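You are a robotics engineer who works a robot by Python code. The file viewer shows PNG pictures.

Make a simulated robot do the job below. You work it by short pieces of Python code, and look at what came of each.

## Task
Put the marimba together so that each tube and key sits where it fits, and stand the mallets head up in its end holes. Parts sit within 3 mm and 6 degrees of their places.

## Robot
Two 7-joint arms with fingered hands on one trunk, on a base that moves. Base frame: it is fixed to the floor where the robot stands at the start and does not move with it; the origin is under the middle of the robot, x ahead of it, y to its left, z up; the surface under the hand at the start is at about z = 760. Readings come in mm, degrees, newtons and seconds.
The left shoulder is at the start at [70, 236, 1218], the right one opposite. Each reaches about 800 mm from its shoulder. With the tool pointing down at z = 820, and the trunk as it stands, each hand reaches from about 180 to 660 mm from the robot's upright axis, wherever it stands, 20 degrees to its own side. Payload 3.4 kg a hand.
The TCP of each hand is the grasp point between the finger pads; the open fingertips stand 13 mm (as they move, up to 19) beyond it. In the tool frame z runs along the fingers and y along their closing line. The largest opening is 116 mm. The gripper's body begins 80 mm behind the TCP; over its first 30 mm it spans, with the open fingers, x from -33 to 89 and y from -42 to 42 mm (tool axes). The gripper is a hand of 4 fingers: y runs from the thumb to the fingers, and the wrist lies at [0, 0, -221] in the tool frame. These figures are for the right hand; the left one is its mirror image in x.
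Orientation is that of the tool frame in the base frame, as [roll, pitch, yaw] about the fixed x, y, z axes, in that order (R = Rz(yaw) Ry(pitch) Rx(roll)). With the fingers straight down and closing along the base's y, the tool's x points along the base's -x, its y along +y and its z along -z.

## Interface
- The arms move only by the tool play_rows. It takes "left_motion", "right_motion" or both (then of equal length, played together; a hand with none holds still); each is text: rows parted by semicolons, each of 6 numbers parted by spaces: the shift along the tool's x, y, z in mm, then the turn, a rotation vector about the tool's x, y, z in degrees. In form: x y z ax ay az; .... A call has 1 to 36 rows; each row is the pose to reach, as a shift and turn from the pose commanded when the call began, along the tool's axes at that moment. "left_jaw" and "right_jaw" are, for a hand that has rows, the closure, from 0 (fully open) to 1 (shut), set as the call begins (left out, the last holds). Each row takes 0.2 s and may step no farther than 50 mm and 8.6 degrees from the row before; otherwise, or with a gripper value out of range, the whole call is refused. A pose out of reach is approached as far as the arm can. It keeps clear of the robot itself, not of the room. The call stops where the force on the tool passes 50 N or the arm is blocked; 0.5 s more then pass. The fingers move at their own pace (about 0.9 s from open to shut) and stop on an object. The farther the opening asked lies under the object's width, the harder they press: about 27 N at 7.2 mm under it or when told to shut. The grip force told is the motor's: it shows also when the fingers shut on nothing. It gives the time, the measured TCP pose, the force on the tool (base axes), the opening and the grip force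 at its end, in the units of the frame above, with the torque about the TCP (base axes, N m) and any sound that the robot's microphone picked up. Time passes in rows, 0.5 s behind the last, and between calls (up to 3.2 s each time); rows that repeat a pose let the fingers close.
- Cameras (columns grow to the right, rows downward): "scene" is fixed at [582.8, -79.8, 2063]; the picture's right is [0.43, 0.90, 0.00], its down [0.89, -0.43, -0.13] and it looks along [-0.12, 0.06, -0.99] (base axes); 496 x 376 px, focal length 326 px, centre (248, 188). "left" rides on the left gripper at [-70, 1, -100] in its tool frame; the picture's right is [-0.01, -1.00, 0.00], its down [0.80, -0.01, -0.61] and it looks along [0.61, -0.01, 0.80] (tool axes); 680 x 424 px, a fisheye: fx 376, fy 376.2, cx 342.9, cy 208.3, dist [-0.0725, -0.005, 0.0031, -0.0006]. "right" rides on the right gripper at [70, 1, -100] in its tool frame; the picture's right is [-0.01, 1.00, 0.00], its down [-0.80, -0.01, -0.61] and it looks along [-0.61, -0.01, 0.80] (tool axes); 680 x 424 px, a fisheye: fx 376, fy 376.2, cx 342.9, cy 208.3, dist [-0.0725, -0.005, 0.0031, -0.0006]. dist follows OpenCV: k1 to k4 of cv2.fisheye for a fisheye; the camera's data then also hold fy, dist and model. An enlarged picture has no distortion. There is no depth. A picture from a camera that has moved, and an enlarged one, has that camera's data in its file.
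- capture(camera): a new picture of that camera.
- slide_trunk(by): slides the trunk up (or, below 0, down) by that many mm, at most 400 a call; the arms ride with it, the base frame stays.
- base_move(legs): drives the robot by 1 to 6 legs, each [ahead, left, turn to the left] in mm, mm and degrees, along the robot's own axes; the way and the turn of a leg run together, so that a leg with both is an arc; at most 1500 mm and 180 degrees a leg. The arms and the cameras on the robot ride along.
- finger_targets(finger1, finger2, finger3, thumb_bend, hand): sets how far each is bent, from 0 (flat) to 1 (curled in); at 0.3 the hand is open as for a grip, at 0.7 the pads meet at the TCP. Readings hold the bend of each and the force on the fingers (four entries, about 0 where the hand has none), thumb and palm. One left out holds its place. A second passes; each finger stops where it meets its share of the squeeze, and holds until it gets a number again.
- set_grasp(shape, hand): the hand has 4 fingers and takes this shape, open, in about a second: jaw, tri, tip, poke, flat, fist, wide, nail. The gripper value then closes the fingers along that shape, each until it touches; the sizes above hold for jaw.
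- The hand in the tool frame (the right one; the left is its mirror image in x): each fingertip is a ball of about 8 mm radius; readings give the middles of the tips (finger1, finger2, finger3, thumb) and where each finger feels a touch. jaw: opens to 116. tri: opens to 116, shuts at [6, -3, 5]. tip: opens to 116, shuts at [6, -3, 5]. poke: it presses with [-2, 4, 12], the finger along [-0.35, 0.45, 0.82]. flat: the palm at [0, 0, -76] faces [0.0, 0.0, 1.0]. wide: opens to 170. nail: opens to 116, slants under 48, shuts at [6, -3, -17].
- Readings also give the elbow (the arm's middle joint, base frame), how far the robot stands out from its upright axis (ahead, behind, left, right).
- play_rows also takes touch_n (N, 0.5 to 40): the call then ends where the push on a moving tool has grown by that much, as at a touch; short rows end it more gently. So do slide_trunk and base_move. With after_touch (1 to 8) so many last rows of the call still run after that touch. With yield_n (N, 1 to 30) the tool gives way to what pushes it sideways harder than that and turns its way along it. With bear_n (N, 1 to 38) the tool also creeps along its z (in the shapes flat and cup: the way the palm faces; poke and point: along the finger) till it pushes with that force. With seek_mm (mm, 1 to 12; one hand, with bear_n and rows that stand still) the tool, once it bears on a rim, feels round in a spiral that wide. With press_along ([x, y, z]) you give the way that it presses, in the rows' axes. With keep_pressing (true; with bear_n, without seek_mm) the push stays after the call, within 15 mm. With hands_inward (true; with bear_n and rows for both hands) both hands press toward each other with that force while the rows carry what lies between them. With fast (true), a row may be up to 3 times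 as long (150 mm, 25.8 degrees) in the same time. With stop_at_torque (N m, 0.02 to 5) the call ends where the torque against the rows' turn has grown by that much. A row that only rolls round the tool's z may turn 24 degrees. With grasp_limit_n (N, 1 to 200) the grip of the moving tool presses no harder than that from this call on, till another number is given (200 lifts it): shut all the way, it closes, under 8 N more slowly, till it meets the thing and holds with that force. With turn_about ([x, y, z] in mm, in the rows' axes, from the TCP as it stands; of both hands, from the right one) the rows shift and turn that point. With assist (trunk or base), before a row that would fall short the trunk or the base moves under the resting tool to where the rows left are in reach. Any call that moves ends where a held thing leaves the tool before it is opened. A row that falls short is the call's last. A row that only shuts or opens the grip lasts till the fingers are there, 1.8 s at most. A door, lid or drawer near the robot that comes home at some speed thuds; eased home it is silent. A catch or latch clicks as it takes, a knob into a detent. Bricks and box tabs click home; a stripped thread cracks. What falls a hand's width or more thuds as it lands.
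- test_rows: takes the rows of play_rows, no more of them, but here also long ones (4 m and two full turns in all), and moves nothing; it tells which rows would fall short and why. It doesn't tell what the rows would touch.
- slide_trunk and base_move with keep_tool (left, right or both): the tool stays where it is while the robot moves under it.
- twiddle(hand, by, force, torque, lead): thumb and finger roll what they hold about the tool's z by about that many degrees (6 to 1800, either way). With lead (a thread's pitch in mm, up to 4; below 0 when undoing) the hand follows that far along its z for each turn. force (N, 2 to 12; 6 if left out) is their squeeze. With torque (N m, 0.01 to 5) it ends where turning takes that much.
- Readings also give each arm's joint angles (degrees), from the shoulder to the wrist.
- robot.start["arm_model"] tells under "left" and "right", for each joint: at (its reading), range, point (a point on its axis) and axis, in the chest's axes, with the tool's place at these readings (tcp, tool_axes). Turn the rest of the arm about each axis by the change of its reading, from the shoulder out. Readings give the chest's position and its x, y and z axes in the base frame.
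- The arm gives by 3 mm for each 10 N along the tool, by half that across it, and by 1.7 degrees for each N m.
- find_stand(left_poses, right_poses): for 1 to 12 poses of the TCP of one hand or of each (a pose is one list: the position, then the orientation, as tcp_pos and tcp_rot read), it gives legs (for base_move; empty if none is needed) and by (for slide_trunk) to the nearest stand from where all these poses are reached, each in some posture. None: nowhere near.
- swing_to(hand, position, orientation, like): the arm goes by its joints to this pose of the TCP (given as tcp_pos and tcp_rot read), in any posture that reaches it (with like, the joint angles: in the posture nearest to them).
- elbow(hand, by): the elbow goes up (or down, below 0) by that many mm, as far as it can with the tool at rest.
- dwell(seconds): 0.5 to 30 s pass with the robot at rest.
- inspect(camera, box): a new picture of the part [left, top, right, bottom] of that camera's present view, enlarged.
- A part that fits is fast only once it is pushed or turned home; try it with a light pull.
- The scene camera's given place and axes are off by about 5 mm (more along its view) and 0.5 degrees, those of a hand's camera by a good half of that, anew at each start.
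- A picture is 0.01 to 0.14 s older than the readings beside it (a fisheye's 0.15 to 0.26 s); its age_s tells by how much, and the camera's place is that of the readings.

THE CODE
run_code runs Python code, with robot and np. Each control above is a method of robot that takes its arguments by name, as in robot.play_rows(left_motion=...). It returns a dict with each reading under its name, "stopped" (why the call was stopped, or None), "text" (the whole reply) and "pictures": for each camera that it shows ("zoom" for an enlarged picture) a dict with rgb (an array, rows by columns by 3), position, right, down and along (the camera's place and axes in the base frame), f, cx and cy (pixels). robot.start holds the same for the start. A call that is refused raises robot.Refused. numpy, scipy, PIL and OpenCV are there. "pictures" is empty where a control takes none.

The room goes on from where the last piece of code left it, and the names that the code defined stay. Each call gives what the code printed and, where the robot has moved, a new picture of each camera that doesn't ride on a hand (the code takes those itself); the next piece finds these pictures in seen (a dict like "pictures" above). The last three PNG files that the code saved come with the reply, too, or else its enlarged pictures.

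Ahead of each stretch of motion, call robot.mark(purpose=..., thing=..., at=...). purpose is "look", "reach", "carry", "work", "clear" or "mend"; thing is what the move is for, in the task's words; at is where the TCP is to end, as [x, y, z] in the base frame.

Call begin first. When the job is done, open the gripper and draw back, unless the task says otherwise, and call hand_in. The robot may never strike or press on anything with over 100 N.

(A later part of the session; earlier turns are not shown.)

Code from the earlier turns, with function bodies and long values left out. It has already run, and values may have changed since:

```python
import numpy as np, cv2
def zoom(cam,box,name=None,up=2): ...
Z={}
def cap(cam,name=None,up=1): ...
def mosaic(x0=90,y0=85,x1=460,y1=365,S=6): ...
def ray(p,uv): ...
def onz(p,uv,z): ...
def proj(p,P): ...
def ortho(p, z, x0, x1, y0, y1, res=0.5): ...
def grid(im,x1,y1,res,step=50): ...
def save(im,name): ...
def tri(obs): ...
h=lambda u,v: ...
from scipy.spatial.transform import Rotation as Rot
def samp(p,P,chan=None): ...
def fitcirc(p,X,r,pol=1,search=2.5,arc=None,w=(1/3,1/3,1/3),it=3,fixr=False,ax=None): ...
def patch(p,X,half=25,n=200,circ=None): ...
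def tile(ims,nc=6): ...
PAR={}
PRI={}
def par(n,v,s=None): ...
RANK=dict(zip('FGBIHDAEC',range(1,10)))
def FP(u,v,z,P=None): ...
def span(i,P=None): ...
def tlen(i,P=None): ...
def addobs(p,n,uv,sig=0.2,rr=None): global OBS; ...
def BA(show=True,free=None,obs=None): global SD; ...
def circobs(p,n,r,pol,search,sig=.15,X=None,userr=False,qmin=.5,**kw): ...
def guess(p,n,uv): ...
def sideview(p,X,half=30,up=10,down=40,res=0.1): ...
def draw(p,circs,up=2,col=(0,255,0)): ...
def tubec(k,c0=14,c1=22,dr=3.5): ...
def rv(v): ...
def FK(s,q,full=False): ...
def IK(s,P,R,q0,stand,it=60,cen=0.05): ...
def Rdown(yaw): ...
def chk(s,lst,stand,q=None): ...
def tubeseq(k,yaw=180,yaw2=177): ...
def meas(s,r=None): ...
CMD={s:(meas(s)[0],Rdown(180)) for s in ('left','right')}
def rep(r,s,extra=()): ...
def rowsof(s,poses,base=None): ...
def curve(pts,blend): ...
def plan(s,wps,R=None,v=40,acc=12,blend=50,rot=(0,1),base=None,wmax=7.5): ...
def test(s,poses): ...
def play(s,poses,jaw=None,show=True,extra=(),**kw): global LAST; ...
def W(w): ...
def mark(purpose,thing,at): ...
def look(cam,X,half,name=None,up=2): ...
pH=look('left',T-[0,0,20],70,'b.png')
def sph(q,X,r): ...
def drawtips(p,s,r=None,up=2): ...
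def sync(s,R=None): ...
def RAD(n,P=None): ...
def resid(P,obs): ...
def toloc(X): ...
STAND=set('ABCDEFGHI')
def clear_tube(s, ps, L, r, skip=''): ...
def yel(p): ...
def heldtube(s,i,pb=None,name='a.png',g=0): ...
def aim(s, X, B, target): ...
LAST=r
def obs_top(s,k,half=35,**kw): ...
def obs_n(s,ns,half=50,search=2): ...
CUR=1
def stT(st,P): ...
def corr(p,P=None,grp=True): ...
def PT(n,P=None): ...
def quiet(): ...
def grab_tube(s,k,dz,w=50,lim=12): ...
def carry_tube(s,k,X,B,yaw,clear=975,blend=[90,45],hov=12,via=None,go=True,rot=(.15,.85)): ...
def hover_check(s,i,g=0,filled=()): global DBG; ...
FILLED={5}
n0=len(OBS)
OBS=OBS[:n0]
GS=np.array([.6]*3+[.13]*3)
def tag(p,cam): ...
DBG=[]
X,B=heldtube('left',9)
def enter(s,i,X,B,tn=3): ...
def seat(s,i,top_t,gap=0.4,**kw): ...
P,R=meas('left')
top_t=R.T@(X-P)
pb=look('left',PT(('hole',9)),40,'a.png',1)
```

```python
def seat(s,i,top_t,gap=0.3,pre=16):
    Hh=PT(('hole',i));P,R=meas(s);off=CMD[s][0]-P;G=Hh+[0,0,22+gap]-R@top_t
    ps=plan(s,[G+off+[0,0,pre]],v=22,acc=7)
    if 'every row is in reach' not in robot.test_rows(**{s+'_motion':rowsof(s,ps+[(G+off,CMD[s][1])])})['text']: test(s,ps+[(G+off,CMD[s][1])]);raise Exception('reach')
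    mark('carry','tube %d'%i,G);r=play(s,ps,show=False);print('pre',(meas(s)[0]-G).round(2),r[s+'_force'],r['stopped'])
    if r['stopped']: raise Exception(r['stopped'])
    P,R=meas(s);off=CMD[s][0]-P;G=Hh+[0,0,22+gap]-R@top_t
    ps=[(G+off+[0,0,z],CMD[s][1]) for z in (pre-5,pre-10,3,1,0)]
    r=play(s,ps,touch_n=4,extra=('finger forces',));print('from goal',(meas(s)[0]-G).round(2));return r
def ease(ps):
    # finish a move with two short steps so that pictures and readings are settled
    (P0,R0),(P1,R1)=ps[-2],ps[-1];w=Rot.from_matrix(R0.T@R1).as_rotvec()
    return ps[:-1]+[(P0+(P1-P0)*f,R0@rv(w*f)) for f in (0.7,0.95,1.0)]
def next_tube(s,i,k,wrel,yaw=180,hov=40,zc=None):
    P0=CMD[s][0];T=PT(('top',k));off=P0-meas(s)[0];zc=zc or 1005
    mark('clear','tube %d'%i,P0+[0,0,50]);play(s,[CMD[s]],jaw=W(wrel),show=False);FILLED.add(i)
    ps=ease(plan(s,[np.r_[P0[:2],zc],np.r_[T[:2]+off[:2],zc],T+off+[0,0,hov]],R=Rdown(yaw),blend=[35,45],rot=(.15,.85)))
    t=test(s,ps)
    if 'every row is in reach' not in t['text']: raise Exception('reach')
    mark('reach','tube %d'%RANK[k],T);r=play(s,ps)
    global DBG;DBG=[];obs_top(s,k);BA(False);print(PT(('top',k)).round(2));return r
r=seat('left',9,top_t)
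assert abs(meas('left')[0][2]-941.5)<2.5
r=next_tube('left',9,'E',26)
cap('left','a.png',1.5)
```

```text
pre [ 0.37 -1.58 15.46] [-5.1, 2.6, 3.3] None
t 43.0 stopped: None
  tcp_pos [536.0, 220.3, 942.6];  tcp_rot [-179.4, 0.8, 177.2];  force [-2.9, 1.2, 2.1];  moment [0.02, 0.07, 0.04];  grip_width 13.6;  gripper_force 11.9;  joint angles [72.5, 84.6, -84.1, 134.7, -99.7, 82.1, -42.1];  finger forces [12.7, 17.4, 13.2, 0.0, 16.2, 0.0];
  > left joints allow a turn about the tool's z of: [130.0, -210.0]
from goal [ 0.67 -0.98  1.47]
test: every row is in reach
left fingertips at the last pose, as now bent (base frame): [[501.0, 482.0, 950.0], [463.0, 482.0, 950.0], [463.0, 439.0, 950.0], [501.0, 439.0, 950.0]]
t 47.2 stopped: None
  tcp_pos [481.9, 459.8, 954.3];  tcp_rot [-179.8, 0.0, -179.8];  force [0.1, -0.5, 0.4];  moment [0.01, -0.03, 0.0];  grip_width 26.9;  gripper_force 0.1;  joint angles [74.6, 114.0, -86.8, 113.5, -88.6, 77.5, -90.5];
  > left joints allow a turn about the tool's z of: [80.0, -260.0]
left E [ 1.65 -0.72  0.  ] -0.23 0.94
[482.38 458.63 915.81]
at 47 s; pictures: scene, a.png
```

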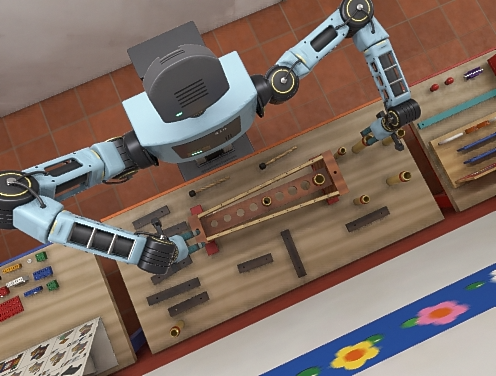

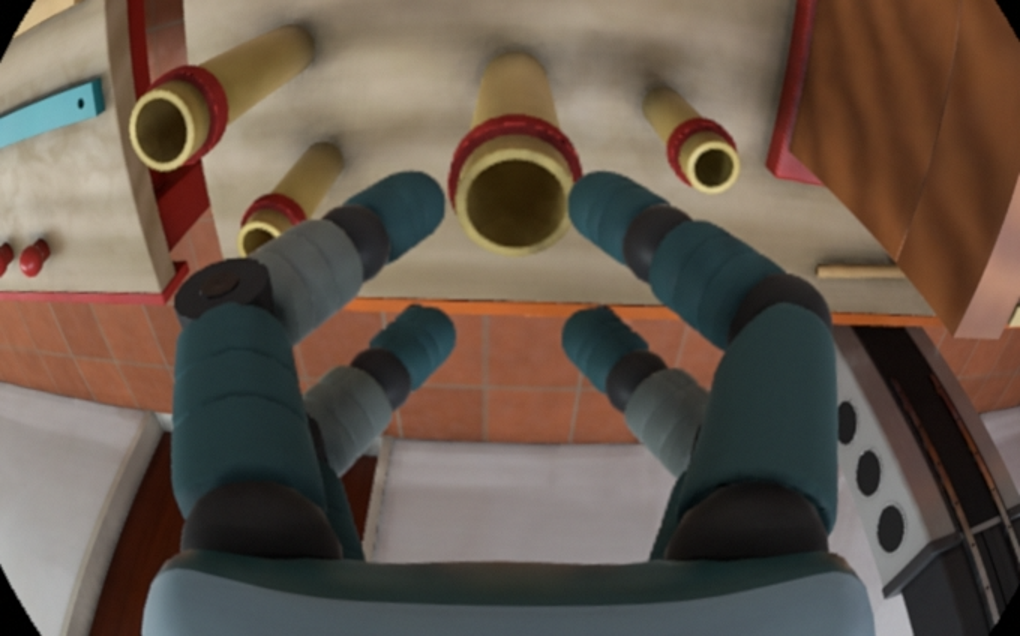

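```python
def frame_check():
    out=[]
    for sg in (-1,1):
        p=look('scene',PT(('mh',sg)),150);q=corr(p);X,rr,ql=fitcirc(q,PT(('mh',sg)),5.65,1,2);out.append(((X-PT(('mh',sg)))[:2].round(2).tolist(),round(ql,2)))
    print('frame',out)
def seated(i,cams=('scene',)):
    for c in cams:
        T=PT(('hole',i))+[0,0,22];p=look(c,T,150 if c=='scene' else 35);q=corr(p);ri=PAR['tr'][0]+PAR['tr'][1]*(i-5);X,rr,ql=fitcirc(q,T,ri,1,2);print('seated',i,c,(X-T)[:2].round(2),round(rr-ri,2),round(ql,2))
frame_check();seated(9,('scene','right'));seated(5,('scene','right'))
def carry_tube(s,k,X,B,yaw,clear=975,blend=[90,45],hov=7,via=None,go=True,rot=(.15,.85)):
    i=RANK[k];Hh=PT(('hole',i));P,R=meas(s);Pc,Rc=CMD[s]
    ft=R.T@(B-P);axt=R.T@(X-B);axt/=np.linalg.norm(axt)
    R1=Rdown(yaw);R1=rv(np.cross(R1@axt,[0,0,1]))@R1
    P1=Hh+[0,0,hov]-R1@ft+(Pc-P);zc=clear+ft[2]
    wps=[np.r_[Pc[:2],zc]]+([np.r_[v,zc] for v in via] if via else [])+[np.r_[P1[:2],zc],P1]
    ps=[(Pc+[0,0,2],Rc)];ps+=ease(plan(s,wps,R=R1,blend=blend,rot=rot,acc=10,base=ps[0]))
    cl=clear_tube(s,ps,ft[2],RAD(('top',k))+3,k);print(len(ps),cl);t=test(s,ps)
    if not go or 'every row is in reach' not in t['text'] or min(cl.values())<9: raise Exception('not run')
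    mark('carry','tube %d'%i,Hh+[0,0,22]);r=play(s,ps,extra=('fingertips','finger forces'));STAND.discard(k);return r
r=grab_tube('left','E',0.3)
X,B=heldtube('left',8)
assert min(np.array(r['left_finger forces'])[[0,1,2,4]])>4
r=carry_tube('left','E',X,B,177,clear=980,blend=[70,35],via=[(535,300)] and None)
X,B=hover_check('left',8)
```

```text
frame [([-0.16, -0.09], np.float64(0.56)), ([-0.02, 0.02], np.float64(0.97))]
seated 9 scene [ 0.51 -0.54] 0.05 0.97
Traceback (most recent call last):
  File "code36", line 10, in <module>
    frame_check();seated(9,('scene','right'));seated(5,('scene','right'))
                  ~~~~~~^^^^^^^^^^^^^^^^^^^^^
  File "code36", line 9, in seated
    T=PT(('hole',i))+[0,0,22];p=look(c,T,150 if c=='scene' else 35);q=corr(p);ri=PAR['tr'][0]+PAR['tr'][1]*(i-5);X,rr,ql=fitcirc(q,T,ri,1,2);print('seated',i,c,(X-T)[:2].round(2),round(rr-ri,2),round(ql,2))
                                ~~~~^^^^^^^^^^^^^^^^^^^^^^^^^^^^^^^
  File "code14", line 65, in look
    return tag(zoom(cam,box,name,up),cam)
               ~~~~^^^^^^^^^^^^^^^^^
  File "code2", line 3, in zoom
    r=robot.inspect(camera=cam,box=box)
Refused: 684 is not a number from 0 to 680
at 47 s; pictures: 207_zoom.png, 208_zoom.png, 209_zoom.png
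```

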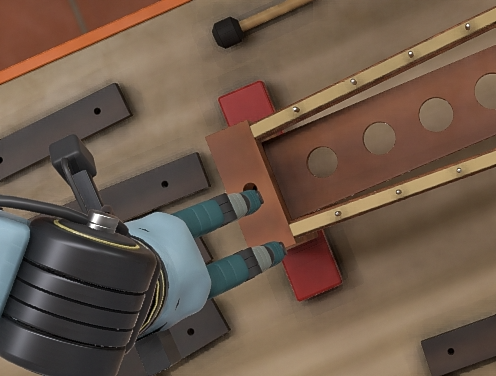

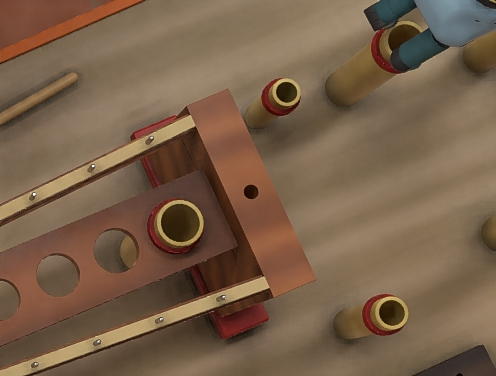

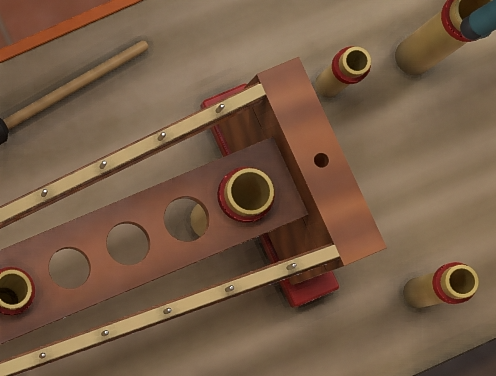

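```python
def carry_tube(s,k,X,B,yaw,clear=975,blend=[90,45],hov=7,via=None,go=True,rot=(.15,.85)):
    i=RANK[k];Hh=PT(('hole',i));P,R=meas(s);Pc,Rc=CMD[s]
    ft=R.T@(B-P);axt=R.T@(X-B);axt/=np.linalg.norm(axt)
    R1=Rdown(yaw);R1=rv(np.cross(R1@axt,[0,0,1]))@R1
    P1=Hh+[0,0,hov]-R1@ft+(Pc-P);zc=clear+ft[2]
    wps=[np.r_[Pc[:2],zc]]+([np.r_[v,zc] for v in via] if via else [])+[np.r_[P1[:2],zc],P1]
    ps=[(Pc+[0,0,2],Rc)];ps+=ease(plan(s,wps,R=R1,blend=blend,rot=rot,acc=10,base=ps[0]))
    cl=clear_tube(s,ps,ft[2],RAD(('top',k))+3,k);print(len(ps),cl);t=test(s,ps)
    if not go or 'every row is in reach' not in t['text'] or min(cl.values())<9: raise Exception('not run')
    mark('carry','tube %d'%i,Hh+[0,0,22]);r=play(s,ps,extra=('fingertips','finger forces'));STAND.discard(k);return r
r=grab_tube('left','E',0.3)
X,B=heldtube('left',8)
assert min(np.array(r['left_finger forces'])[[0,1,2,4]])>4
r=carry_tube('left','E',X,B,177,clear=982,blend=[70,35])
X,B=hover_check('left',8)
```

```text
at [-1.38  0.77 -0.91] None [-0.1, 0.1, 0.2]
t 51.0 stopped: None
  tcp_pos [480.9, 459.4, 915.1];  tcp_rot [-179.8, 0.0, -179.8];  force [-0.4, 0.0, 0.6];  moment [-0.02, -0.02, 0.02];  grip_width 13.5;  gripper_force 12.2;  joint angles [71.8, 111.9, -91.5, 112.2, -90.7, 70.4, -89.6];  fingertips [[-19.0, 13.2, 3.4], [19.2, 13.5, 3.4], [19.1, -13.4, 3.3], [-19.9, -14.4, 4.5]];  finger forces [11.1, 10.8, 10.7, 0.0, 10.3, 0.0];
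  > left joints allow a turn about the tool's z of: [80.0, -260.0]
[[-14.3, 11.6, 8.8], [14.1, 11.9, 11.0], [14.1, -12.5, 9.7], [-15.5, -12.8, 10.4]]
top tool [-1.35 -0.94 -1.77] q 0.93  foot tool [ -1.97  -0.66 152.66] q 0.93  foot [482.87 458.21 762.44] tilt [-0.23  0.09] foot-hole [ -49.47  286.08 -157.09]
20 {'rail': np.float64(29.2), 'end': np.float64(35.0)}
test: every row is in reach
left fingertips at the last pose, as now bent (base frame): [[553.0, 185.0, 1077.0], [515.0, 187.0, 1077.0], [514.0, 160.0, 1077.0], [553.0, 158.0, 1077.0]]
t 55.3 stopped: None
  tcp_pos [533.4, 173.9, 1080.9];  tcp_rot [-179.8, -0.4, 177.2];  force [0.6, -0.9, -1.8];  moment [0.0, -0.04, 0.01];  grip_width 12.8;  gripper_force 12.2;  joint angles [74.7, 71.2, -56.2, 134.3, -79.5, 107.2, -29.4];  fingertips [[-19.0, 13.2, 3.4], [19.0, 12.3, 3.8], [19.1, -13.4, 3.3], [-20.1, -13.5, 4.4]];  finger forces [12.8, 12.5, 13.0, 0.0, 12.8, 0.0];
  > left joints allow a turn about the tool's z of: [140.0, -200.0]
[(6, [-0.12, -0.48], np.float64(0.82)), (7, [-0.19, -0.62], np.float64(0.83)), ('mh', [0.0, -1.07], np.float64(1.0))]
fr [524.27  22.31  -3.06] [919.45 947.51 966.06 948.  ]
top tool [-0.41 -1.83 -0.99] q 0.98  foot tool [ -0.96  -0.92 153.43] q 0.93  foot [533.22 172.45 927.47] tilt [ 0.19 -0.15] foot-hole [0.93 0.36 8.02]
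at 55 s; pictures: scene, a.png
```

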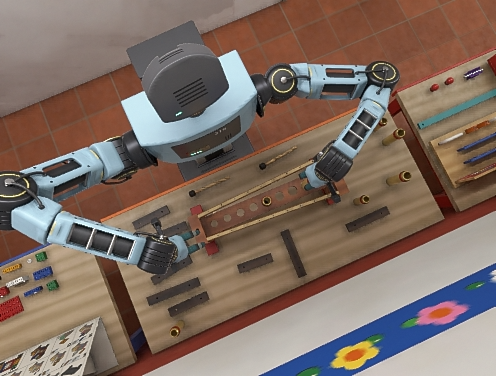

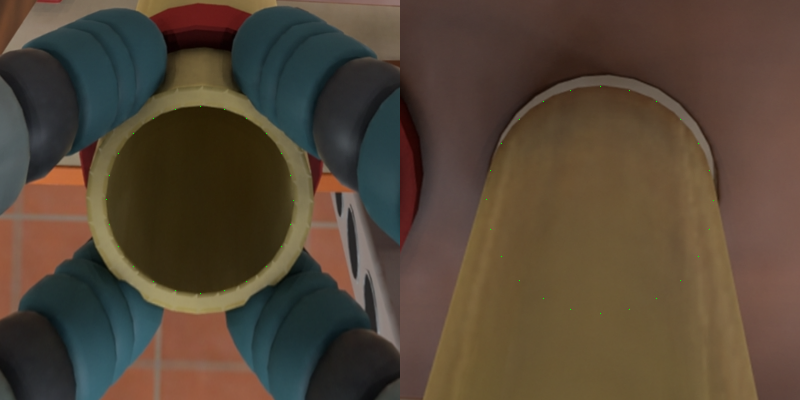

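```python
def insert(s,i,X,B):
    P,R=meas(s);top_t=R.T@(X-P)
    r=enter(s,i,X,B)
    if r['stopped']: raise Exception('touched at entry')
    r=seat(s,i,top_t);P,R=meas(s);dz=(P+R@top_t)[2]-PT(('hole',i))[2]-22;print('collar gap',dz.round(2));return dz
dz=insert('left',8,X,B)
assert dz<2.5
r=next_tube('left',8,'A',26)
frame_check();seated(8)
```

```text
t 57.6 stopped: None
  tcp_pos [532.6, 174.3, 1062.0];  tcp_rot [-179.6, 0.1, 177.3];  force [0.1, 0.0, -1.3];  moment [-0.01, 0.0, -0.05];  grip_width 12.8;  gripper_force 12.6;  joint angles [71.9, 72.9, -57.5, 136.2, -82.6, 103.9, -30.0];  finger forces [12.8, 12.8, 13.1, 0.1, 13.0, 0.1];
  > left joints allow a turn about the tool's z of: [140.0, -200.0]
cmd-meas [-0.23 -0.98 -2.35]
pre [-0.67 -1.03 14.05] [0.6, -0.2, 1.0] None
t 61.1 stopped: None
  tcp_pos [531.5, 172.3, 942.0];  tcp_rot [-179.6, 0.1, 177.3];  force [-0.6, -0.3, -0.1];  moment [-0.01, 0.02, -0.02];  grip_width 12.7;  gripper_force 12.2;  joint angles [56.6, 74.6, -68.3, 136.2, -103.5, 88.3, -32.5];  finger forces [13.0, 12.8, 13.5, 0.0, 13.4, 0.0];
  > left joints allow a turn about the tool's z of: [140.0, -200.0]
from goal [-0.47 -1.63  1.25]
collar gap 1.55
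test: every row is in reach
left fingertips at the last pose, as now bent (base frame): [[679.0, 543.0, 941.0], [641.0, 543.0, 941.0], [641.0, 501.0, 941.0], [679.0, 500.0, 941.0]]
t 66.6 stopped: None
  tcp_pos [659.8, 522.6, 946.1];  tcp_rot [180.0, 0.1, -180.0];  force [-1.2, -0.5, 0.1];  moment [-0.01, 0.0, -0.01];  grip_width 25.0;  gripper_force 0.1;  joint angles [63.5, 72.0, -62.6, 59.5, -97.8, 87.5, -104.3];
  > left joints allow a turn about the tool's z of: [60.0, -270.0]
left A [-0.91 -1.24  0.  ] 0.14 1.0
[659.96 520.58 906.95]
frame [([-0.09, -0.09], np.float64(0.54)), ([-0.02, 0.0], np.float64(1.0))]
seated 8 scene [-0.77 -0.21] -0.0 0.94
at 67 s; pictures: scene, 237_zoom.png, 238_zoom.png, 239_zoom.png
```

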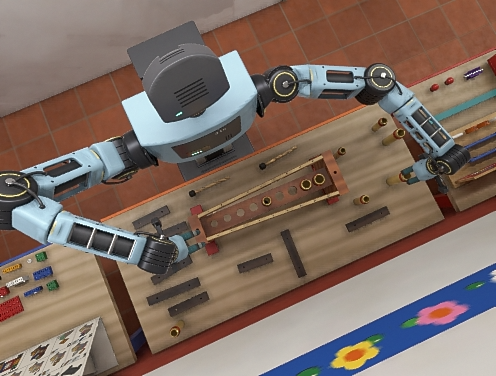

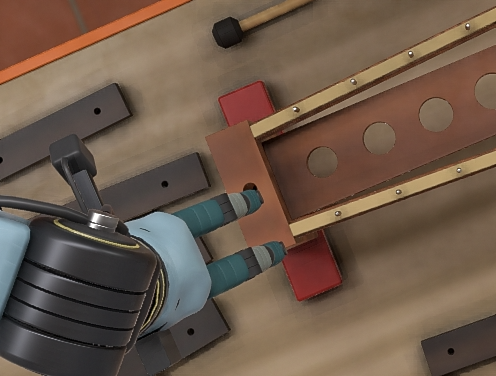

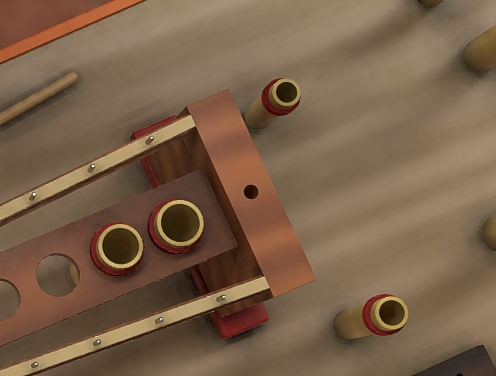

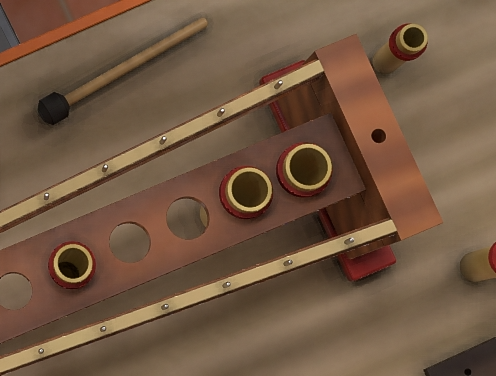

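```python
seat.__defaults__=(-0.6,16)
r=grab_tube('left','A',0.8)
X,B=heldtube('left',7)
assert min(np.array(r['left_finger forces'])[[0,1,2,4]])>4
r=carry_tube('left','A',X,B,177,clear=985,blend=[80,35])
X,B=hover_check('left',7)
```

```text
at [ 1.44 -1.78  0.25] None [-0.2, 0.4, -0.4]
t 71.1 stopped: None
  tcp_pos [661.5, 519.0, 908.0];  tcp_rot [-179.9, 0.0, -180.0];  force [0.0, -0.1, -0.4];  moment [-0.01, -0.01, 0.0];  grip_width 7.3;  gripper_force 10.6;  joint angles [59.7, 69.9, -63.6, 57.0, -97.1, 82.6, -104.8];  fingertips [[-19.4, 13.6, 4.4], [18.8, 15.9, 4.8], [18.9, -11.0, 4.4], [-18.9, -9.3, 4.3]];  finger forces [10.0, 10.1, 9.5, 0.0, 10.3, 0.0];
  > left joints allow a turn about the tool's z of: [60.0, -270.0]
[[-14.0, 14.3, 9.5], [13.2, 14.0, 9.7], [14.7, -10.8, 10.7], [-15.9, -9.0, 11.7]]
top tool [-4.89  1.37 -9.63] q 0.32  foot tool [  0.27   3.03 135.72] q 0.67  foot [661.23 521.79 772.28] tilt [ 2.03 -0.55] foot-hole [ 131.64  399.67 -147.29]
24 {'rail': np.float64(21.2), 'end': np.float64(38.0)}
test: every row is in reach
left fingertips at the last pose, as now bent (base frame): [[544.0, 135.0, 1058.0], [506.0, 138.0, 1056.0], [505.0, 112.0, 1056.0], [543.0, 112.0, 1059.0]]
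t 76.3 stopped: None
  tcp_pos [524.5, 118.9, 1065.7];  tcp_rot [-179.2, 2.0, 177.3];  force [0.6, 0.4, 13.3];  moment [0.08, 0.01, 0.0];  grip_width 6.9;  gripper_force 12.0;  joint angles [80.9, 63.4, -65.0, 138.2, -81.8, 102.8, -18.0];  fingertips [[-18.5, 13.8, 3.3], [18.3, 14.1, 3.7], [19.0, -11.4, 3.6], [-20.6, -7.8, 4.1]];  finger forces [14.3, 14.5, 14.0, 0.1, 14.4, 0.0];
  > left joints allow a turn about the tool's z of: [150.0, -190.0]
[(4, [1.63, 1.65], np.float64(0.94)), (6, [1.41, 1.36], np.float64(0.88)), ('mh', [1.52, 0.47], np.float64(1.0))]
fr [524.44  22.38  -3.06] [919.53 947.58 966.12 948.  ]
top tool [ 1.07  3.17 -1.72] q 1.00  foot tool [  3.15   6.18 143.78] q 0.95  foot [526.57 122.98 921.83] tilt [-1.2  -0.33] foot-hole [-3.21  0.75  2.3 ]
at 76 s; pictures: scene, a.png
```

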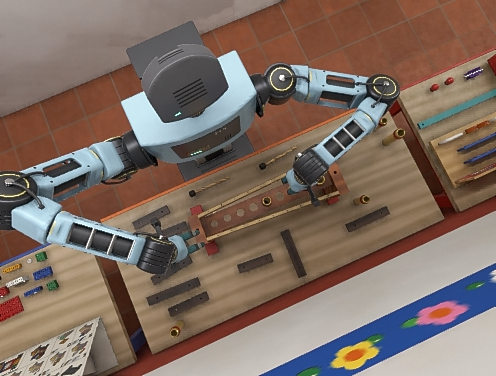

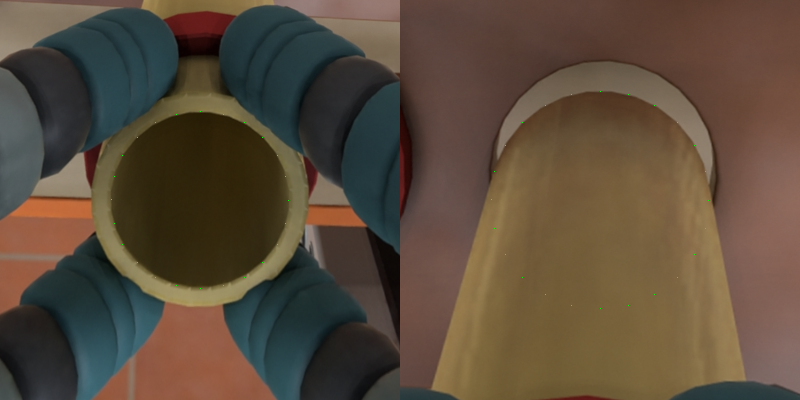

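```python
frame_check()
DBG=[]
def obs_bot(p,k):
    q=corr(p);X=PT(('bot',k));d=q['position']-X;a=np.degrees(np.arctan2(d[1],d[0]));ro=RAD(('top',k))+3
    X2,_,ql=fitcirc(yel(q),X,ro,-1,2,arc=(a-75,a+75),fixr=True)
    print(p['cam'],k,(X2-X).round(2),round(ql,2));DBG.append(patch(q,X2,25,200,ro))
    if ql>.5: addobs(p,('bot',k),proj(q,X2),.3)
obs_bot(Z['r2'],'H');obs_bot(pH,'H')
for k in 'ACG': obs_bot(Z['l2'],k)
obs_bot(look('right',PT(('bot','I')),40),'I')
save(tile(DBG),'b.png')
par('kt',[10],[3]);BA()
X,B=heldtube('left',7)
```

```text
frame [([-0.18, -0.07], np.float64(0.57)), ([-0.02, 0.02], np.float64(0.99))]
right H [0.53 0.7  0.  ] 0.6
left H [-0.14  0.02  0.  ] 0.83
left A [0.92 0.93 0.  ] 0.62
left C [0.32 0.93 0.  ] 0.63
left G [0.25 1.51 0.  ] 0.48
right I [ 1.52 -0.59  0.  ] 0.73
cam_scene [ 4.36  0.4  -5.56 -0.1  -0.18  0.05] +- [1.07 1.24 1.05 0.05 0.05 0.07]
cam_left [ 1.77  1.2  -5.17  0.07 -0.14  0.14] +- [0.41 0.75 0.94 0.07 0.07 0.08]
cam_right [-1.3   2.75  2.48 -0.19 -0.11  0.22] +- [0.56 1.07 0.96 0.09 0.09 0.1 ]
fr [524.38  22.36  -3.05] +- [0.8  0.41 0.07]
fz [919.46 947.5  966.05 948.  ] +- [ 0.94  0.94  0.95 10.  ]
fs [110.09   5.51 258.02] +- [0.09 0.02 0.1 ]
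zt [762.37] +- [0.99]
kt [8.95] +- [0.45]
tl [126.42   8.99] +- [0.33 0.05]
tr [11.89  0.75] +- [0.03 0.01]
hr [15.66  0.74] +- [0.03 0.01]
st0 [ 0.01  0.12 -0.01] +- [0.25 0.25 0.03]
st1 [-0. -0.  0.] +- [0.01 0.01 0.  ]
rms 0.4 n 146 bad []
top tool [ 1.04  3.17 -1.68] q 1.00  foot tool [  3.01   6.09 142.73] q 0.95  foot [526.66 122.9  922.88] tilt [-1.23 -0.3 ] foot-hole [-3.04  0.68  3.42]
at 76 s; pictures: b.png, a.png
```

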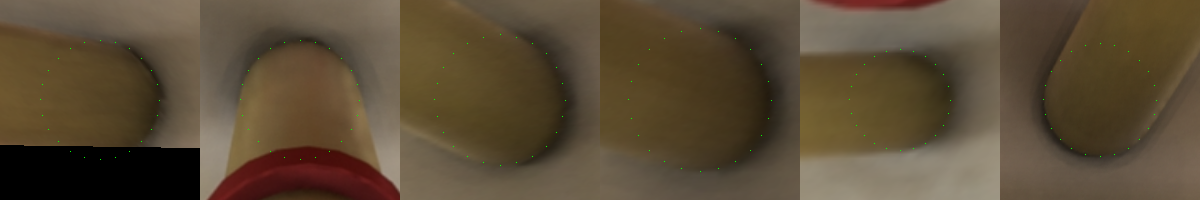

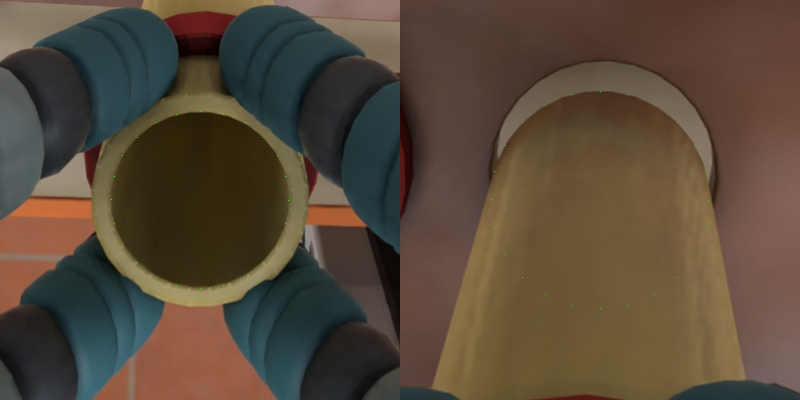

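```python
OBS=[o for o in OBS if o['n'][0]!='bot'];par('kt',[10],[0.7]);BA(False)
def heldtube(s,i,name='a.png',g=0):
    # X,B come back in the readings' frame (camera rigid with the tool)
    P,R=meas(s);L=tlen(i)+DL;ri=PAR['tr'][0]+PAR['tr'][1]*(i-5);ro=ri+3.0
    pt=look(s,P+R@[0,0,-g],40);q=corr(pt,grp=False)
    X=P+R@[0,0,-g-1];aa=np.radians(np.arange(0,360,10));U=np.c_[np.cos(aa),np.sin(aa),0*aa]
    gx=np.arange(-8,8.1,.5);G=np.array([[x,y,0] for x in gx for y in gx])
    d=(samp(q,X+G[:,None,:]+U[None]*(ri+1))-samp(q,X+G[:,None,:]+U[None]*(ri-1))).mean(2)
    X=X+G[np.nan_to_num(np.clip(d,-25,25)).sum(1).argmax()]
    X,rr,ql=fitcirc(q,X,ri,1,1.2);X=q['position']+(X-q['position'])*ri/rr
    B=X+R@[0,0,L];pb=look(s,B,40);qb=corr(pb,grp=False);qy=yel(qb);d=qb['position']-B;a=np.degrees(np.arctan2(d[1],d[0]))
    aa=np.radians(np.linspace(a-80,a+80,40));U=np.c_[np.cos(aa),np.sin(aa),0*aa]
    gx=np.arange(-14,14.1,.5);G=np.array([[x,y,0] for x in gx for y in gx])
    ci=samp(qy,B+G[:,None,:]+U[None]*(ro-.8));co=samp(qy,B+G[:,None,:]+U[None]*(ro+.8))
    sc=np.nan_to_num(np.clip((ci-co)[...,0],-60,60)).sum(1);B=B+G[sc.argmax()]
    for it in range(3):
        ax=(X-B)/np.linalg.norm(X-B);Bz=X-ax*L;B=qb['position']+(B-qb['position'])*(Bz[2]-qb['position'][2])/(B[2]-qb['position'][2])
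        e1=np.cross([0,1,0],ax);e1/=np.linalg.norm(e1);e2=np.cross(ax,e1)
        X,rr,ql=fitcirc(q,X,ri,1,.8,ax=(e1,e2),it=2);X=q['position']+(X-q['position'])*ri/rr
        B,_,qlb=fitcirc(qy,B,ro,-1,.8,arc=(a-80,a+80),fixr=True,ax=(e1,e2),it=2)
    ax=(X-B)/np.linalg.norm(X-B)
    global GOFF; GOFF=toworld(pb,B)-B
    print('top tool',(R.T@(X-P)).round(2),'q %.2f'%ql,' foot tool',(R.T@(B-P)).round(2),'q %.2f'%qlb,' foot',B.round(2),'tilt',np.degrees(ax[:2]).round(2),'foot-hole (readings)',(B-PT(('hole',i))).round(2),'picture shift',GOFF.round(2))
    save(np.hstack([patch(q,X,30,400,ri),patch(qb,B,30,400,ro)]),name)
    assert ql>.75 and qlb>.55,'poor fit'
    return X,B
def toworld(p,X):
    a=corr(p,grp=False);b=corr(p);A=np.array([a['right'],a['down'],a['along']]);Bm=np.array([b['right'],b['down'],b['along']])
    return b['position']+Bm.T@A@(X-a['position'])
DL=0
X,B=heldtube('left',7)
print(CMD['left'][0],meas('left')[0],LAST['text'])
```

```text
top tool [ 0.34  3.97 -0.95] q 1.00  foot tool [  2.12   7.17 144.6 ] q 0.97  foot [527.67 123.9  921.03] tilt [-1.32 -0.4 ] foot-hole (readings) [-2.11  1.66  1.5 ] picture shift [-1.1  -0.9   0.77]
[ 524.49322473  122.39009881 1060.98945419] [ 524.5  118.9 1065.7] t: 76.3
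left_tcp_pos: [524.5, 118.9, 1065.7]
left_tcp_rot: [-179.2, 2.0, 177.3]
left_force: [0.6, 0.4, 13.3]
left_moment: [0.08, 0.01, 0.0]
left_grip_width: 6.9
left_gripper_force: 12.0
left_shape: jaw
left_bend: [0.66, 0.66, 0.68, 0.69]
left_finger forces: [14.3, 14.5, 14.0, 0.1, 14.4, 0.0]
left_fingertips: [[-18.5, 13.8, 3.3], [18.3, 14.1, 3.7], [19.0, -11.4, 3.6], [-20.6, -7.8, 4.1]]
left_touch: [[-14.6, 12.3, 9.5], [13.6, 14.2, 10.9], [13.9, -9.7, 10.4], [-16.3, -9.6, 11.5]]
left_joint angles: [80.9, 63.4, -65.0, 138.2, -81.8, 102.8, -18.0]
left_elbow: [413.3, 400.6, 1209.2]
right_tcp_pos: [548.7, -282.3, 1133.5]
right_tcp_rot: [180.0, -0.1, 179.9]
right_force: [0.3, -0.2, 0.0]
right_moment: [0.0, -0.01, 0.02]
right_grip_width: 115.9
right_gripper_force: 0.0
right_shape: jaw
right_bend: [0.3, 0.3, 0.3, 0.3]
right_finger forces: [0.0, 0.0, 0.1, 0.0, 0.1, 0.0]
right_fingertips: [[19.5, 66.0, 5.0], [-19.0, 66.3, 4.4], [-19.0, -66.6, 4.9], [18.2, -66.0, 5.7]]
right_joint angles: [-9.8, 137.4, 28.9, 126.3, -44.0, 73.1, 135.9]
right_elbow: [327.1, -483.3, 1422.7]
left joints allow a turn about the tool's z of: [150.0, -190.0]
trunk travel left (down, up): [-726.0, 214.0]
robot x, y, heading: [192.2, -69.3, -0.1]
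stands out: [419.0, 263.0, 535.0, 486.0]
chest position: [198.0, -70.6, 1220.1]
chest axes: [[1.0, 0.0001, -0.0011], [-0.0001, 1.0, 0.0005], [0.0011, -0.0005, 1.0]]
at 76 s; pictures: a.png
```

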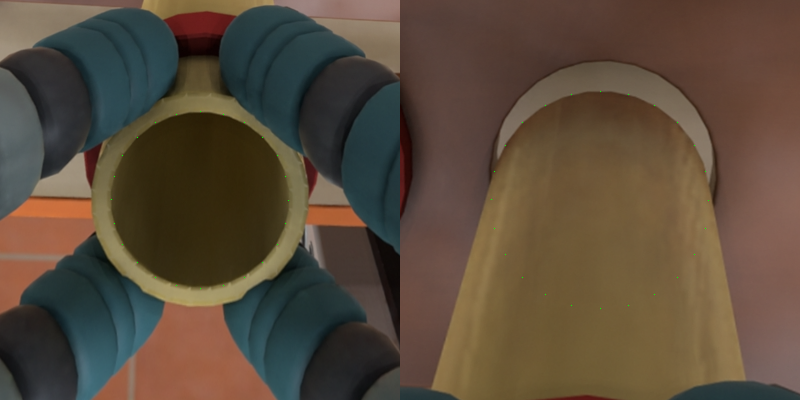

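```python
DL=1.5
X,B=heldtube('left',7)
Hh=PT(('hole',7));P,R=meas('left');Pc,Rc=CMD['left']
Pa,Ra=aim('left',X,B,Hh+[0,0,5]-GOFF*[1,1,0]);Pa=Pa+[0,-1.0,3.2]
ps=[(Pc+[0,0,4],Rc),(Pc+[0,0,8],Rc)];ps+=ease(plan('left',[Pa],R=Ra,v=3,acc=3,base=ps[-1]))
mark('mend','tube 7',Pa);r=play('left',ps,extra=('finger forces',))
X,B=hover_check('left',7)
```

```text
top tool [ 0.39  3.96 -0.87] q 1.00  foot tool [  2.49   7.12 146.15] q 0.97  foot [527.35 123.85 919.47] tilt [-1.2  -0.38] foot-hole (readings) [-2.43  1.62 -0.06] picture shift [-1.1  -0.9   0.78]
t 78.8 stopped: None
  tcp_pos [530.4, 121.2, 1071.7];  tcp_rot [-178.9, 1.2, 177.5];  force [-0.4, -0.8, -0.8];  moment [-0.03, 0.01, -0.02];  grip_width 6.8;  gripper_force 12.1;  joint angles [81.2, 62.7, -64.5, 136.1, -80.8, 103.6, -19.1];  finger forces [13.7, 13.7, 13.8, 0.0, 13.9, 0.1];
  > left joints allow a turn about the tool's z of: [150.0, -190.0]
[(4, [-0.41, 0.98], np.float64(0.94)), (6, [-0.6, 0.88], np.float64(0.92)), ('mh', [-0.23, 0.52], np.float64(1.0))]
fr [524.41  22.43  -3.06] [919.48 947.52 966.07 948.  ]
top tool [ 0.75  2.16 -0.17] q 1.00  foot tool [  3.48   5.46 146.79] q 0.88  foot [530.11 123.85 924.79] tilt [-0.14 -0.18] foot-hole (readings) [0.36 1.56 5.31] picture shift [ 0.41 -0.64  0.27]
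at 79 s; pictures: scene, a.png
```

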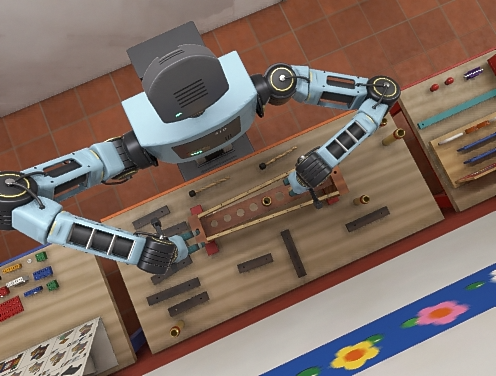

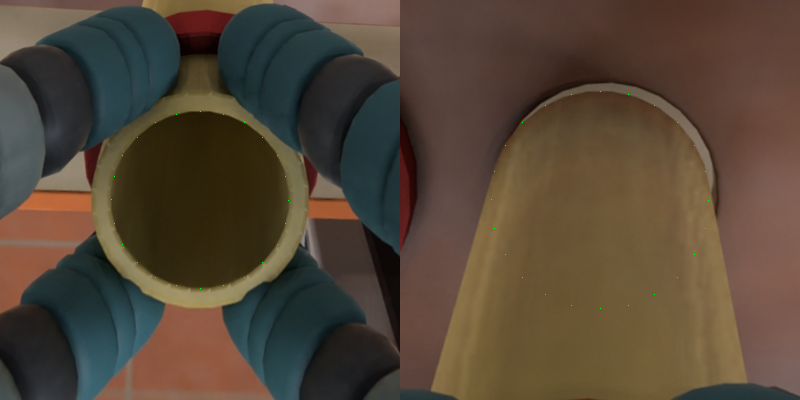

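```python
def enter(s,i,X,B,tn=3):
    Hh=PT(('hole',i));Pa,Ra=aim(s,X,B,Hh-0.8*GOFF*[1,1,0]);hz=B[2]-Hh[2];z1=min(4.5,hz-1)
    ps=plan(s,[Pa+[0,0,z1]],R=Ra,v=4,acc=4)+[(Pa+[0,0,z],Ra) for z in (z1-1.2,z1-2.7,-0.5,-3.5,-8,-13)]
    mark('carry','tube %d'%i,Hh+[0,0,22])
    r=play(s,ps,touch_n=tn,extra=('finger forces',));print('cmd-meas',(CMD[s][0]-meas(s)[0]).round(2));return r
dz=insert('left',7,X,B)
assert dz<2.5
r=next_tube('left',7,'D',24)
frame_check();seated(7);quiet()
```

```text
t 80.8 stopped: None
  tcp_pos [529.7, 120.9, 1053.0];  tcp_rot [-178.5, 0.7, 177.3];  force [0.2, 0.4, -0.5];  moment [0.04, 0.08, -0.02];  grip_width 6.8;  gripper_force 12.0;  joint angles [78.7, 63.4, -66.1, 136.7, -83.6, 101.5, -19.7];  finger forces [14.3, 14.4, 14.2, 0.0, 14.3, 0.0];
  > left joints allow a turn about the tool's z of: [150.0, -190.0]
cmd-meas [ 1.07  0.13 -2.  ]
pre [-0.   -0.39 15.63] [-0.8, 1.4, 0.6] None
t 84.7 stopped: stopped in row 5 (left hand): the force on the tool changed by as much as was asked; the commanded pose now lies on the row's line, as far along as the tool got
  tcp_pos [529.3, 119.6, 941.5];  tcp_rot [-178.4, 0.6, 177.2];  force [0.2, -1.6, 1.1];  moment [-0.06, 0.0, -0.01];  grip_width 6.8;  gripper_force 12.5;  joint angles [68.6, 65.3, -80.4, 136.6, -103.5, 87.8, -22.1];  finger forces [14.1, 14.8, 14.3, 0.0, 15.2, 0.1];
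  > left joints allow a turn about the tool's z of: [150.0, -190.0]
  > stopped in row 5 (left hand): the force on the tool changed by as much as was asked; the commanded pose now lies on the row's line, as far along as the tool got
from goal [-1.1  -0.49  0.73]
collar gap 0.13
test: every row is in reach
left fingertips at the last pose, as now bent (base frame): [[530.0, 604.0, 932.0], [492.0, 603.0, 932.0], [492.0, 562.0, 932.0], [530.0, 564.0, 932.0]]
t 90.8 stopped: None
  tcp_pos [511.6, 583.9, 936.5];  tcp_rot [-179.6, -0.2, 180.0];  force [-0.2, -0.7, 0.1];  moment [-0.02, 0.01, -0.02];  grip_width 24.5;  gripper_force 0.1;  joint angles [66.5, 100.1, -82.4, 77.9, -82.4, 75.8, -113.1];
  > left joints allow a turn about the tool's z of: [60.0, -280.0]
left D [-1.06 -0.84  0.  ] 0.22 1.0
[509.82 583.09 898.12]
frame [([-0.15, -0.08], np.float64(0.53)), ([-0.04, -0.01], np.float64(0.97))]
seated 7 scene [-0.41 -0.48] 0.02 0.99
at 91 s; pictures: scene, z.png
```

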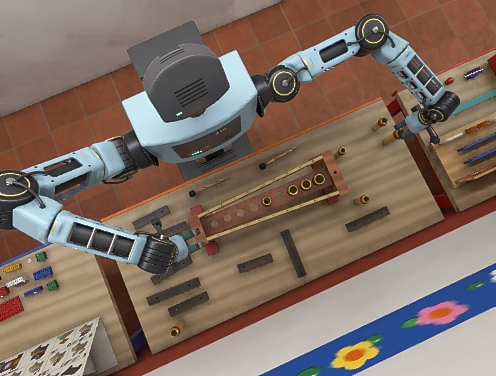

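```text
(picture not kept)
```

```python
def grab_tube(s,k,dz,w=50,lim=12):
    T=PT(('top',k));G=T+[0,0,dz];off=CMD[s][0]-meas(s)[0]
    ps=plan(s,[G+off+[0,0,28],G+off],v=22,acc=7,blend=25)
    mark('reach','tube %d'%RANK[k],G)
    r=play(s,ps,jaw=W(w),show=False);e=meas(s)[0]-G;print('at',e.round(2),r['stopped'],r[s+'_force'])
    assert not r['stopped'] and np.abs(e).max()<4
    r=play(s,[(CMD[s][0]-e,CMD[s][1])]*5,jaw=1.0,grasp_limit_n=lim,extra=('fingertips','finger forces'));print(r.get(s+'_touch'),'err',(meas(s)[0]-G).round(2))
    return r
r=grab_tube('left','D',1.0)
X,B=heldtube('left',6)
assert min(np.array(r['left_finger forces'])[[0,1,2,4]])>4
r=carry_tube('left','D',X,B,177,clear=985,blend=[80,35],hov=8)
X,B=hover_check('left',6)
```

```text
at [ 0.38 -0.99  1.38] None [-0.3, -0.2, 0.7]
t 94.0 stopped: None
  tcp_pos [509.7, 583.3, 898.2];  tcp_rot [-179.6, -0.2, 180.0];  force [1.1, -1.0, 0.8];  moment [0.01, 0.02, 0.01];  grip_width 6.0;  gripper_force 0.0;  joint angles [63.4, 97.9, -86.3, 75.5, -80.2, 69.2, -114.2];  fingertips [[-18.6, 14.2, 5.2], [19.1, 12.3, 5.1], [19.6, -10.3, 4.8], [-18.9, -11.2, 4.5]];  finger forces [1.6, 1.4, 1.9, 0.0, 1.6, 0.0];
  > left joints allow a turn about the tool's z of: [50.0, -280.0]
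[[-13.5, 12.2, 8.7], [12.8, 10.3, 7.5], [13.3, -10.3, 9.8], [-13.0, -10.2, 9.3]] err [-0.12  0.21 -0.92]
top tool [ 1.13  0.9  -0.24] q 0.90  foot tool [ -0.18   0.66 137.85] q 0.97  foot [509.4  583.   760.35] tilt [-0.34  0.5 ] foot-hole (readings) [ -17.76  510.62 -159.29] picture shift [-0.  0. -0.]
Traceback (most recent call last):
  File "code44", line 12, in <module>
    assert min(np.array(r['left_finger forces'])[[0,1,2,4]])>4
           ^^^^^^^^^^^^^^^^^^^^^^^^^^^^^^^^^^^^^^^^^^^^^^^^^^^
AssertionError
at 94 s; pictures: scene, a.png
```

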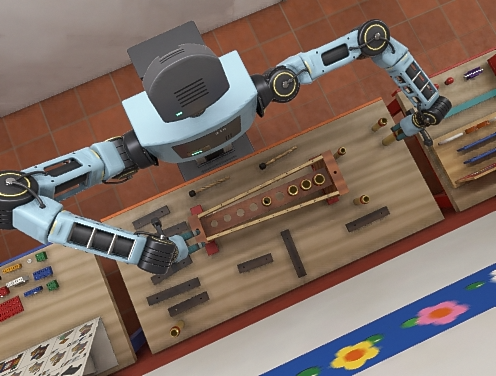

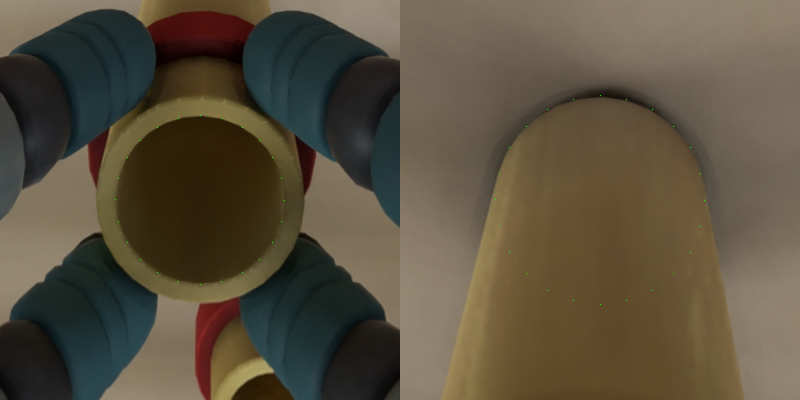

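```python
def settle(s,t=0.6):
    global LAST
    r=robot.dwell(seconds=t);LAST=r;rep(r,s,('fingertips','finger forces'));print(r.get(s+'_touch'));return r
r=settle('left',0.7)
X,B=heldtube('left',6)
assert min(np.array(r['left_finger forces'])[[0,1,2,4]])>4
r=carry_tube('left','D',X,B,177,clear=985,blend=[80,35],hov=8)
X,B=hover_check('left',6)
```

```text
t 94.7 stopped: None
  tcp_pos [509.4, 583.4, 898.3];  tcp_rot [-179.6, -0.2, 180.0];  force [-0.1, 1.0, 0.2];  moment [0.02, 0.08, 0.03];  grip_width 5.0;  gripper_force 11.8;  joint angles [63.4, 97.8, -86.3, 75.4, -80.2, 69.3, -114.2];  fingertips [[-18.9, 12.7, 4.8], [19.1, 12.3, 5.1], [18.8, -11.0, 5.3], [-20.0, -8.8, 3.8]];  finger forces [13.7, 12.8, 13.7, 0.0, 11.0, 0.0];
[[-13.2, 13.8, 12.6], [14.0, 13.2, 12.4], [14.5, -11.0, 14.0], [-16.3, -10.0, 12.5]]
top tool [1.21 1.73 0.02] q 0.83  foot tool [ -0.31   1.03 138.12] q 0.93  foot [509.23 583.47 760.18] tilt [-0.43  0.69] foot-hole (readings) [ -17.94  511.09 -159.45] picture shift [ 0.  0. -0.]
26 {'rail': np.float64(33.6), 'end': np.float64(38.0), 'G': np.float64(33.6)}
test: every row is in reach
left fingertips at the last pose, as now bent (base frame): [[548.0, 83.0, 1062.0], [510.0, 85.0, 1062.0], [509.0, 61.0, 1061.0], [548.0, 61.0, 1062.0]]
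t 101.1 stopped: None
  tcp_pos [527.8, 71.7, 1067.4];  tcp_rot [179.8, -0.6, 177.2];  force [0.3, -0.4, -0.4];  moment [0.0, 0.0, 0.0];  grip_width 5.8;  gripper_force 12.0;  joint angles [91.9, 51.1, -77.3, 132.4, -78.9, 100.0, -10.4];  fingertips [[-18.9, 12.7, 4.8], [18.5, 11.7, 5.0], [18.3, -10.3, 6.2], [-20.4, -8.0, 3.3]];  finger forces [14.1, 14.9, 17.9, 0.1, 13.9, 0.0];
  > left joints allow a turn about the tool's z of: [160.0, -180.0]
[(3, [-0.51, 2.25], np.float64(0.96)), (4, [-0.68, 1.95], np.float64(0.89))]
fr [524.44  22.5   -3.06] [919.64 947.69 966.23 948.  ]
top tool [0.59 1.04 0.63] q 0.99  foot tool [ -1.2   -0.32 138.69] q 0.82  foot [527.56  71.87 928.7 ] tilt [-0.13  0.37] foot-hole (readings) [ 0.45 -0.55  9.06] picture shift [ 0.6  -1.51  0.24]
at 101 s; pictures: scene, a.png
```

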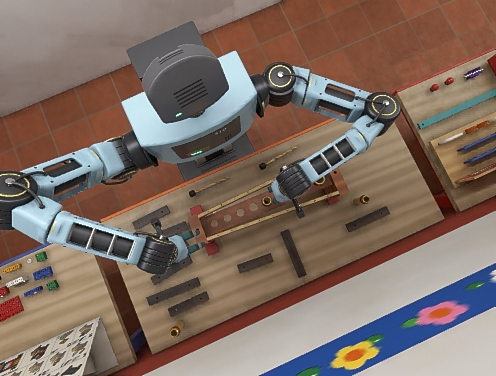

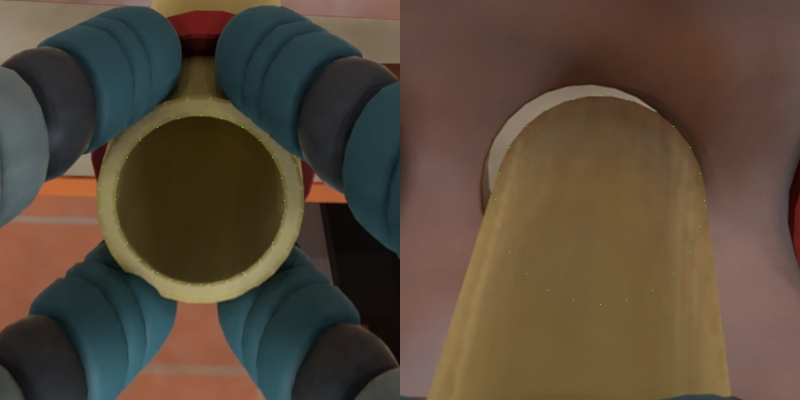

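```python
r=settle('left',0.5);print(r['chest position'])
X,B=hover_check('left',6)
```

```text
t 101.6 stopped: None
  tcp_pos [527.8, 71.8, 1067.4];  tcp_rot [179.7, -0.6, 177.2];  force [0.9, -0.5, -0.3];  moment [-0.05, 0.02, 0.04];  grip_width 5.8;  gripper_force 12.5;  joint angles [92.0, 51.0, -77.3, 132.4, -79.0, 100.1, -10.3];  fingertips [[-18.9, 12.7, 4.8], [18.5, 11.7, 5.0], [18.3, -10.3, 6.2], [-20.4, -8.0, 3.3]];  finger forces [14.1, 14.9, 17.9, 0.0, 13.8, 0.0];
[[-14.5, 14.0, 12.4], [13.6, 12.3, 12.3], [13.6, -11.3, 14.8], [-17.8, -7.7, 11.2]]
[198.2, -69.2, 1219.6]
[(3, [0.48, -0.66], np.float64(0.96)), (4, [0.42, -0.54], np.float64(0.92))]
fr [524.48  22.49  -3.05] [919.64 947.68 966.22 948.  ]
top tool [-0.41  0.44  0.53] q 0.97  foot tool [ -2.39  -0.56 138.59] q 0.90  foot [528.74  71.92 928.79] tilt [-0.21  0.13] foot-hole (readings) [ 1.6  -0.5   9.15] picture shift [-0.35  0.43 -0.08]
at 102 s; pictures: scene, a.png
```

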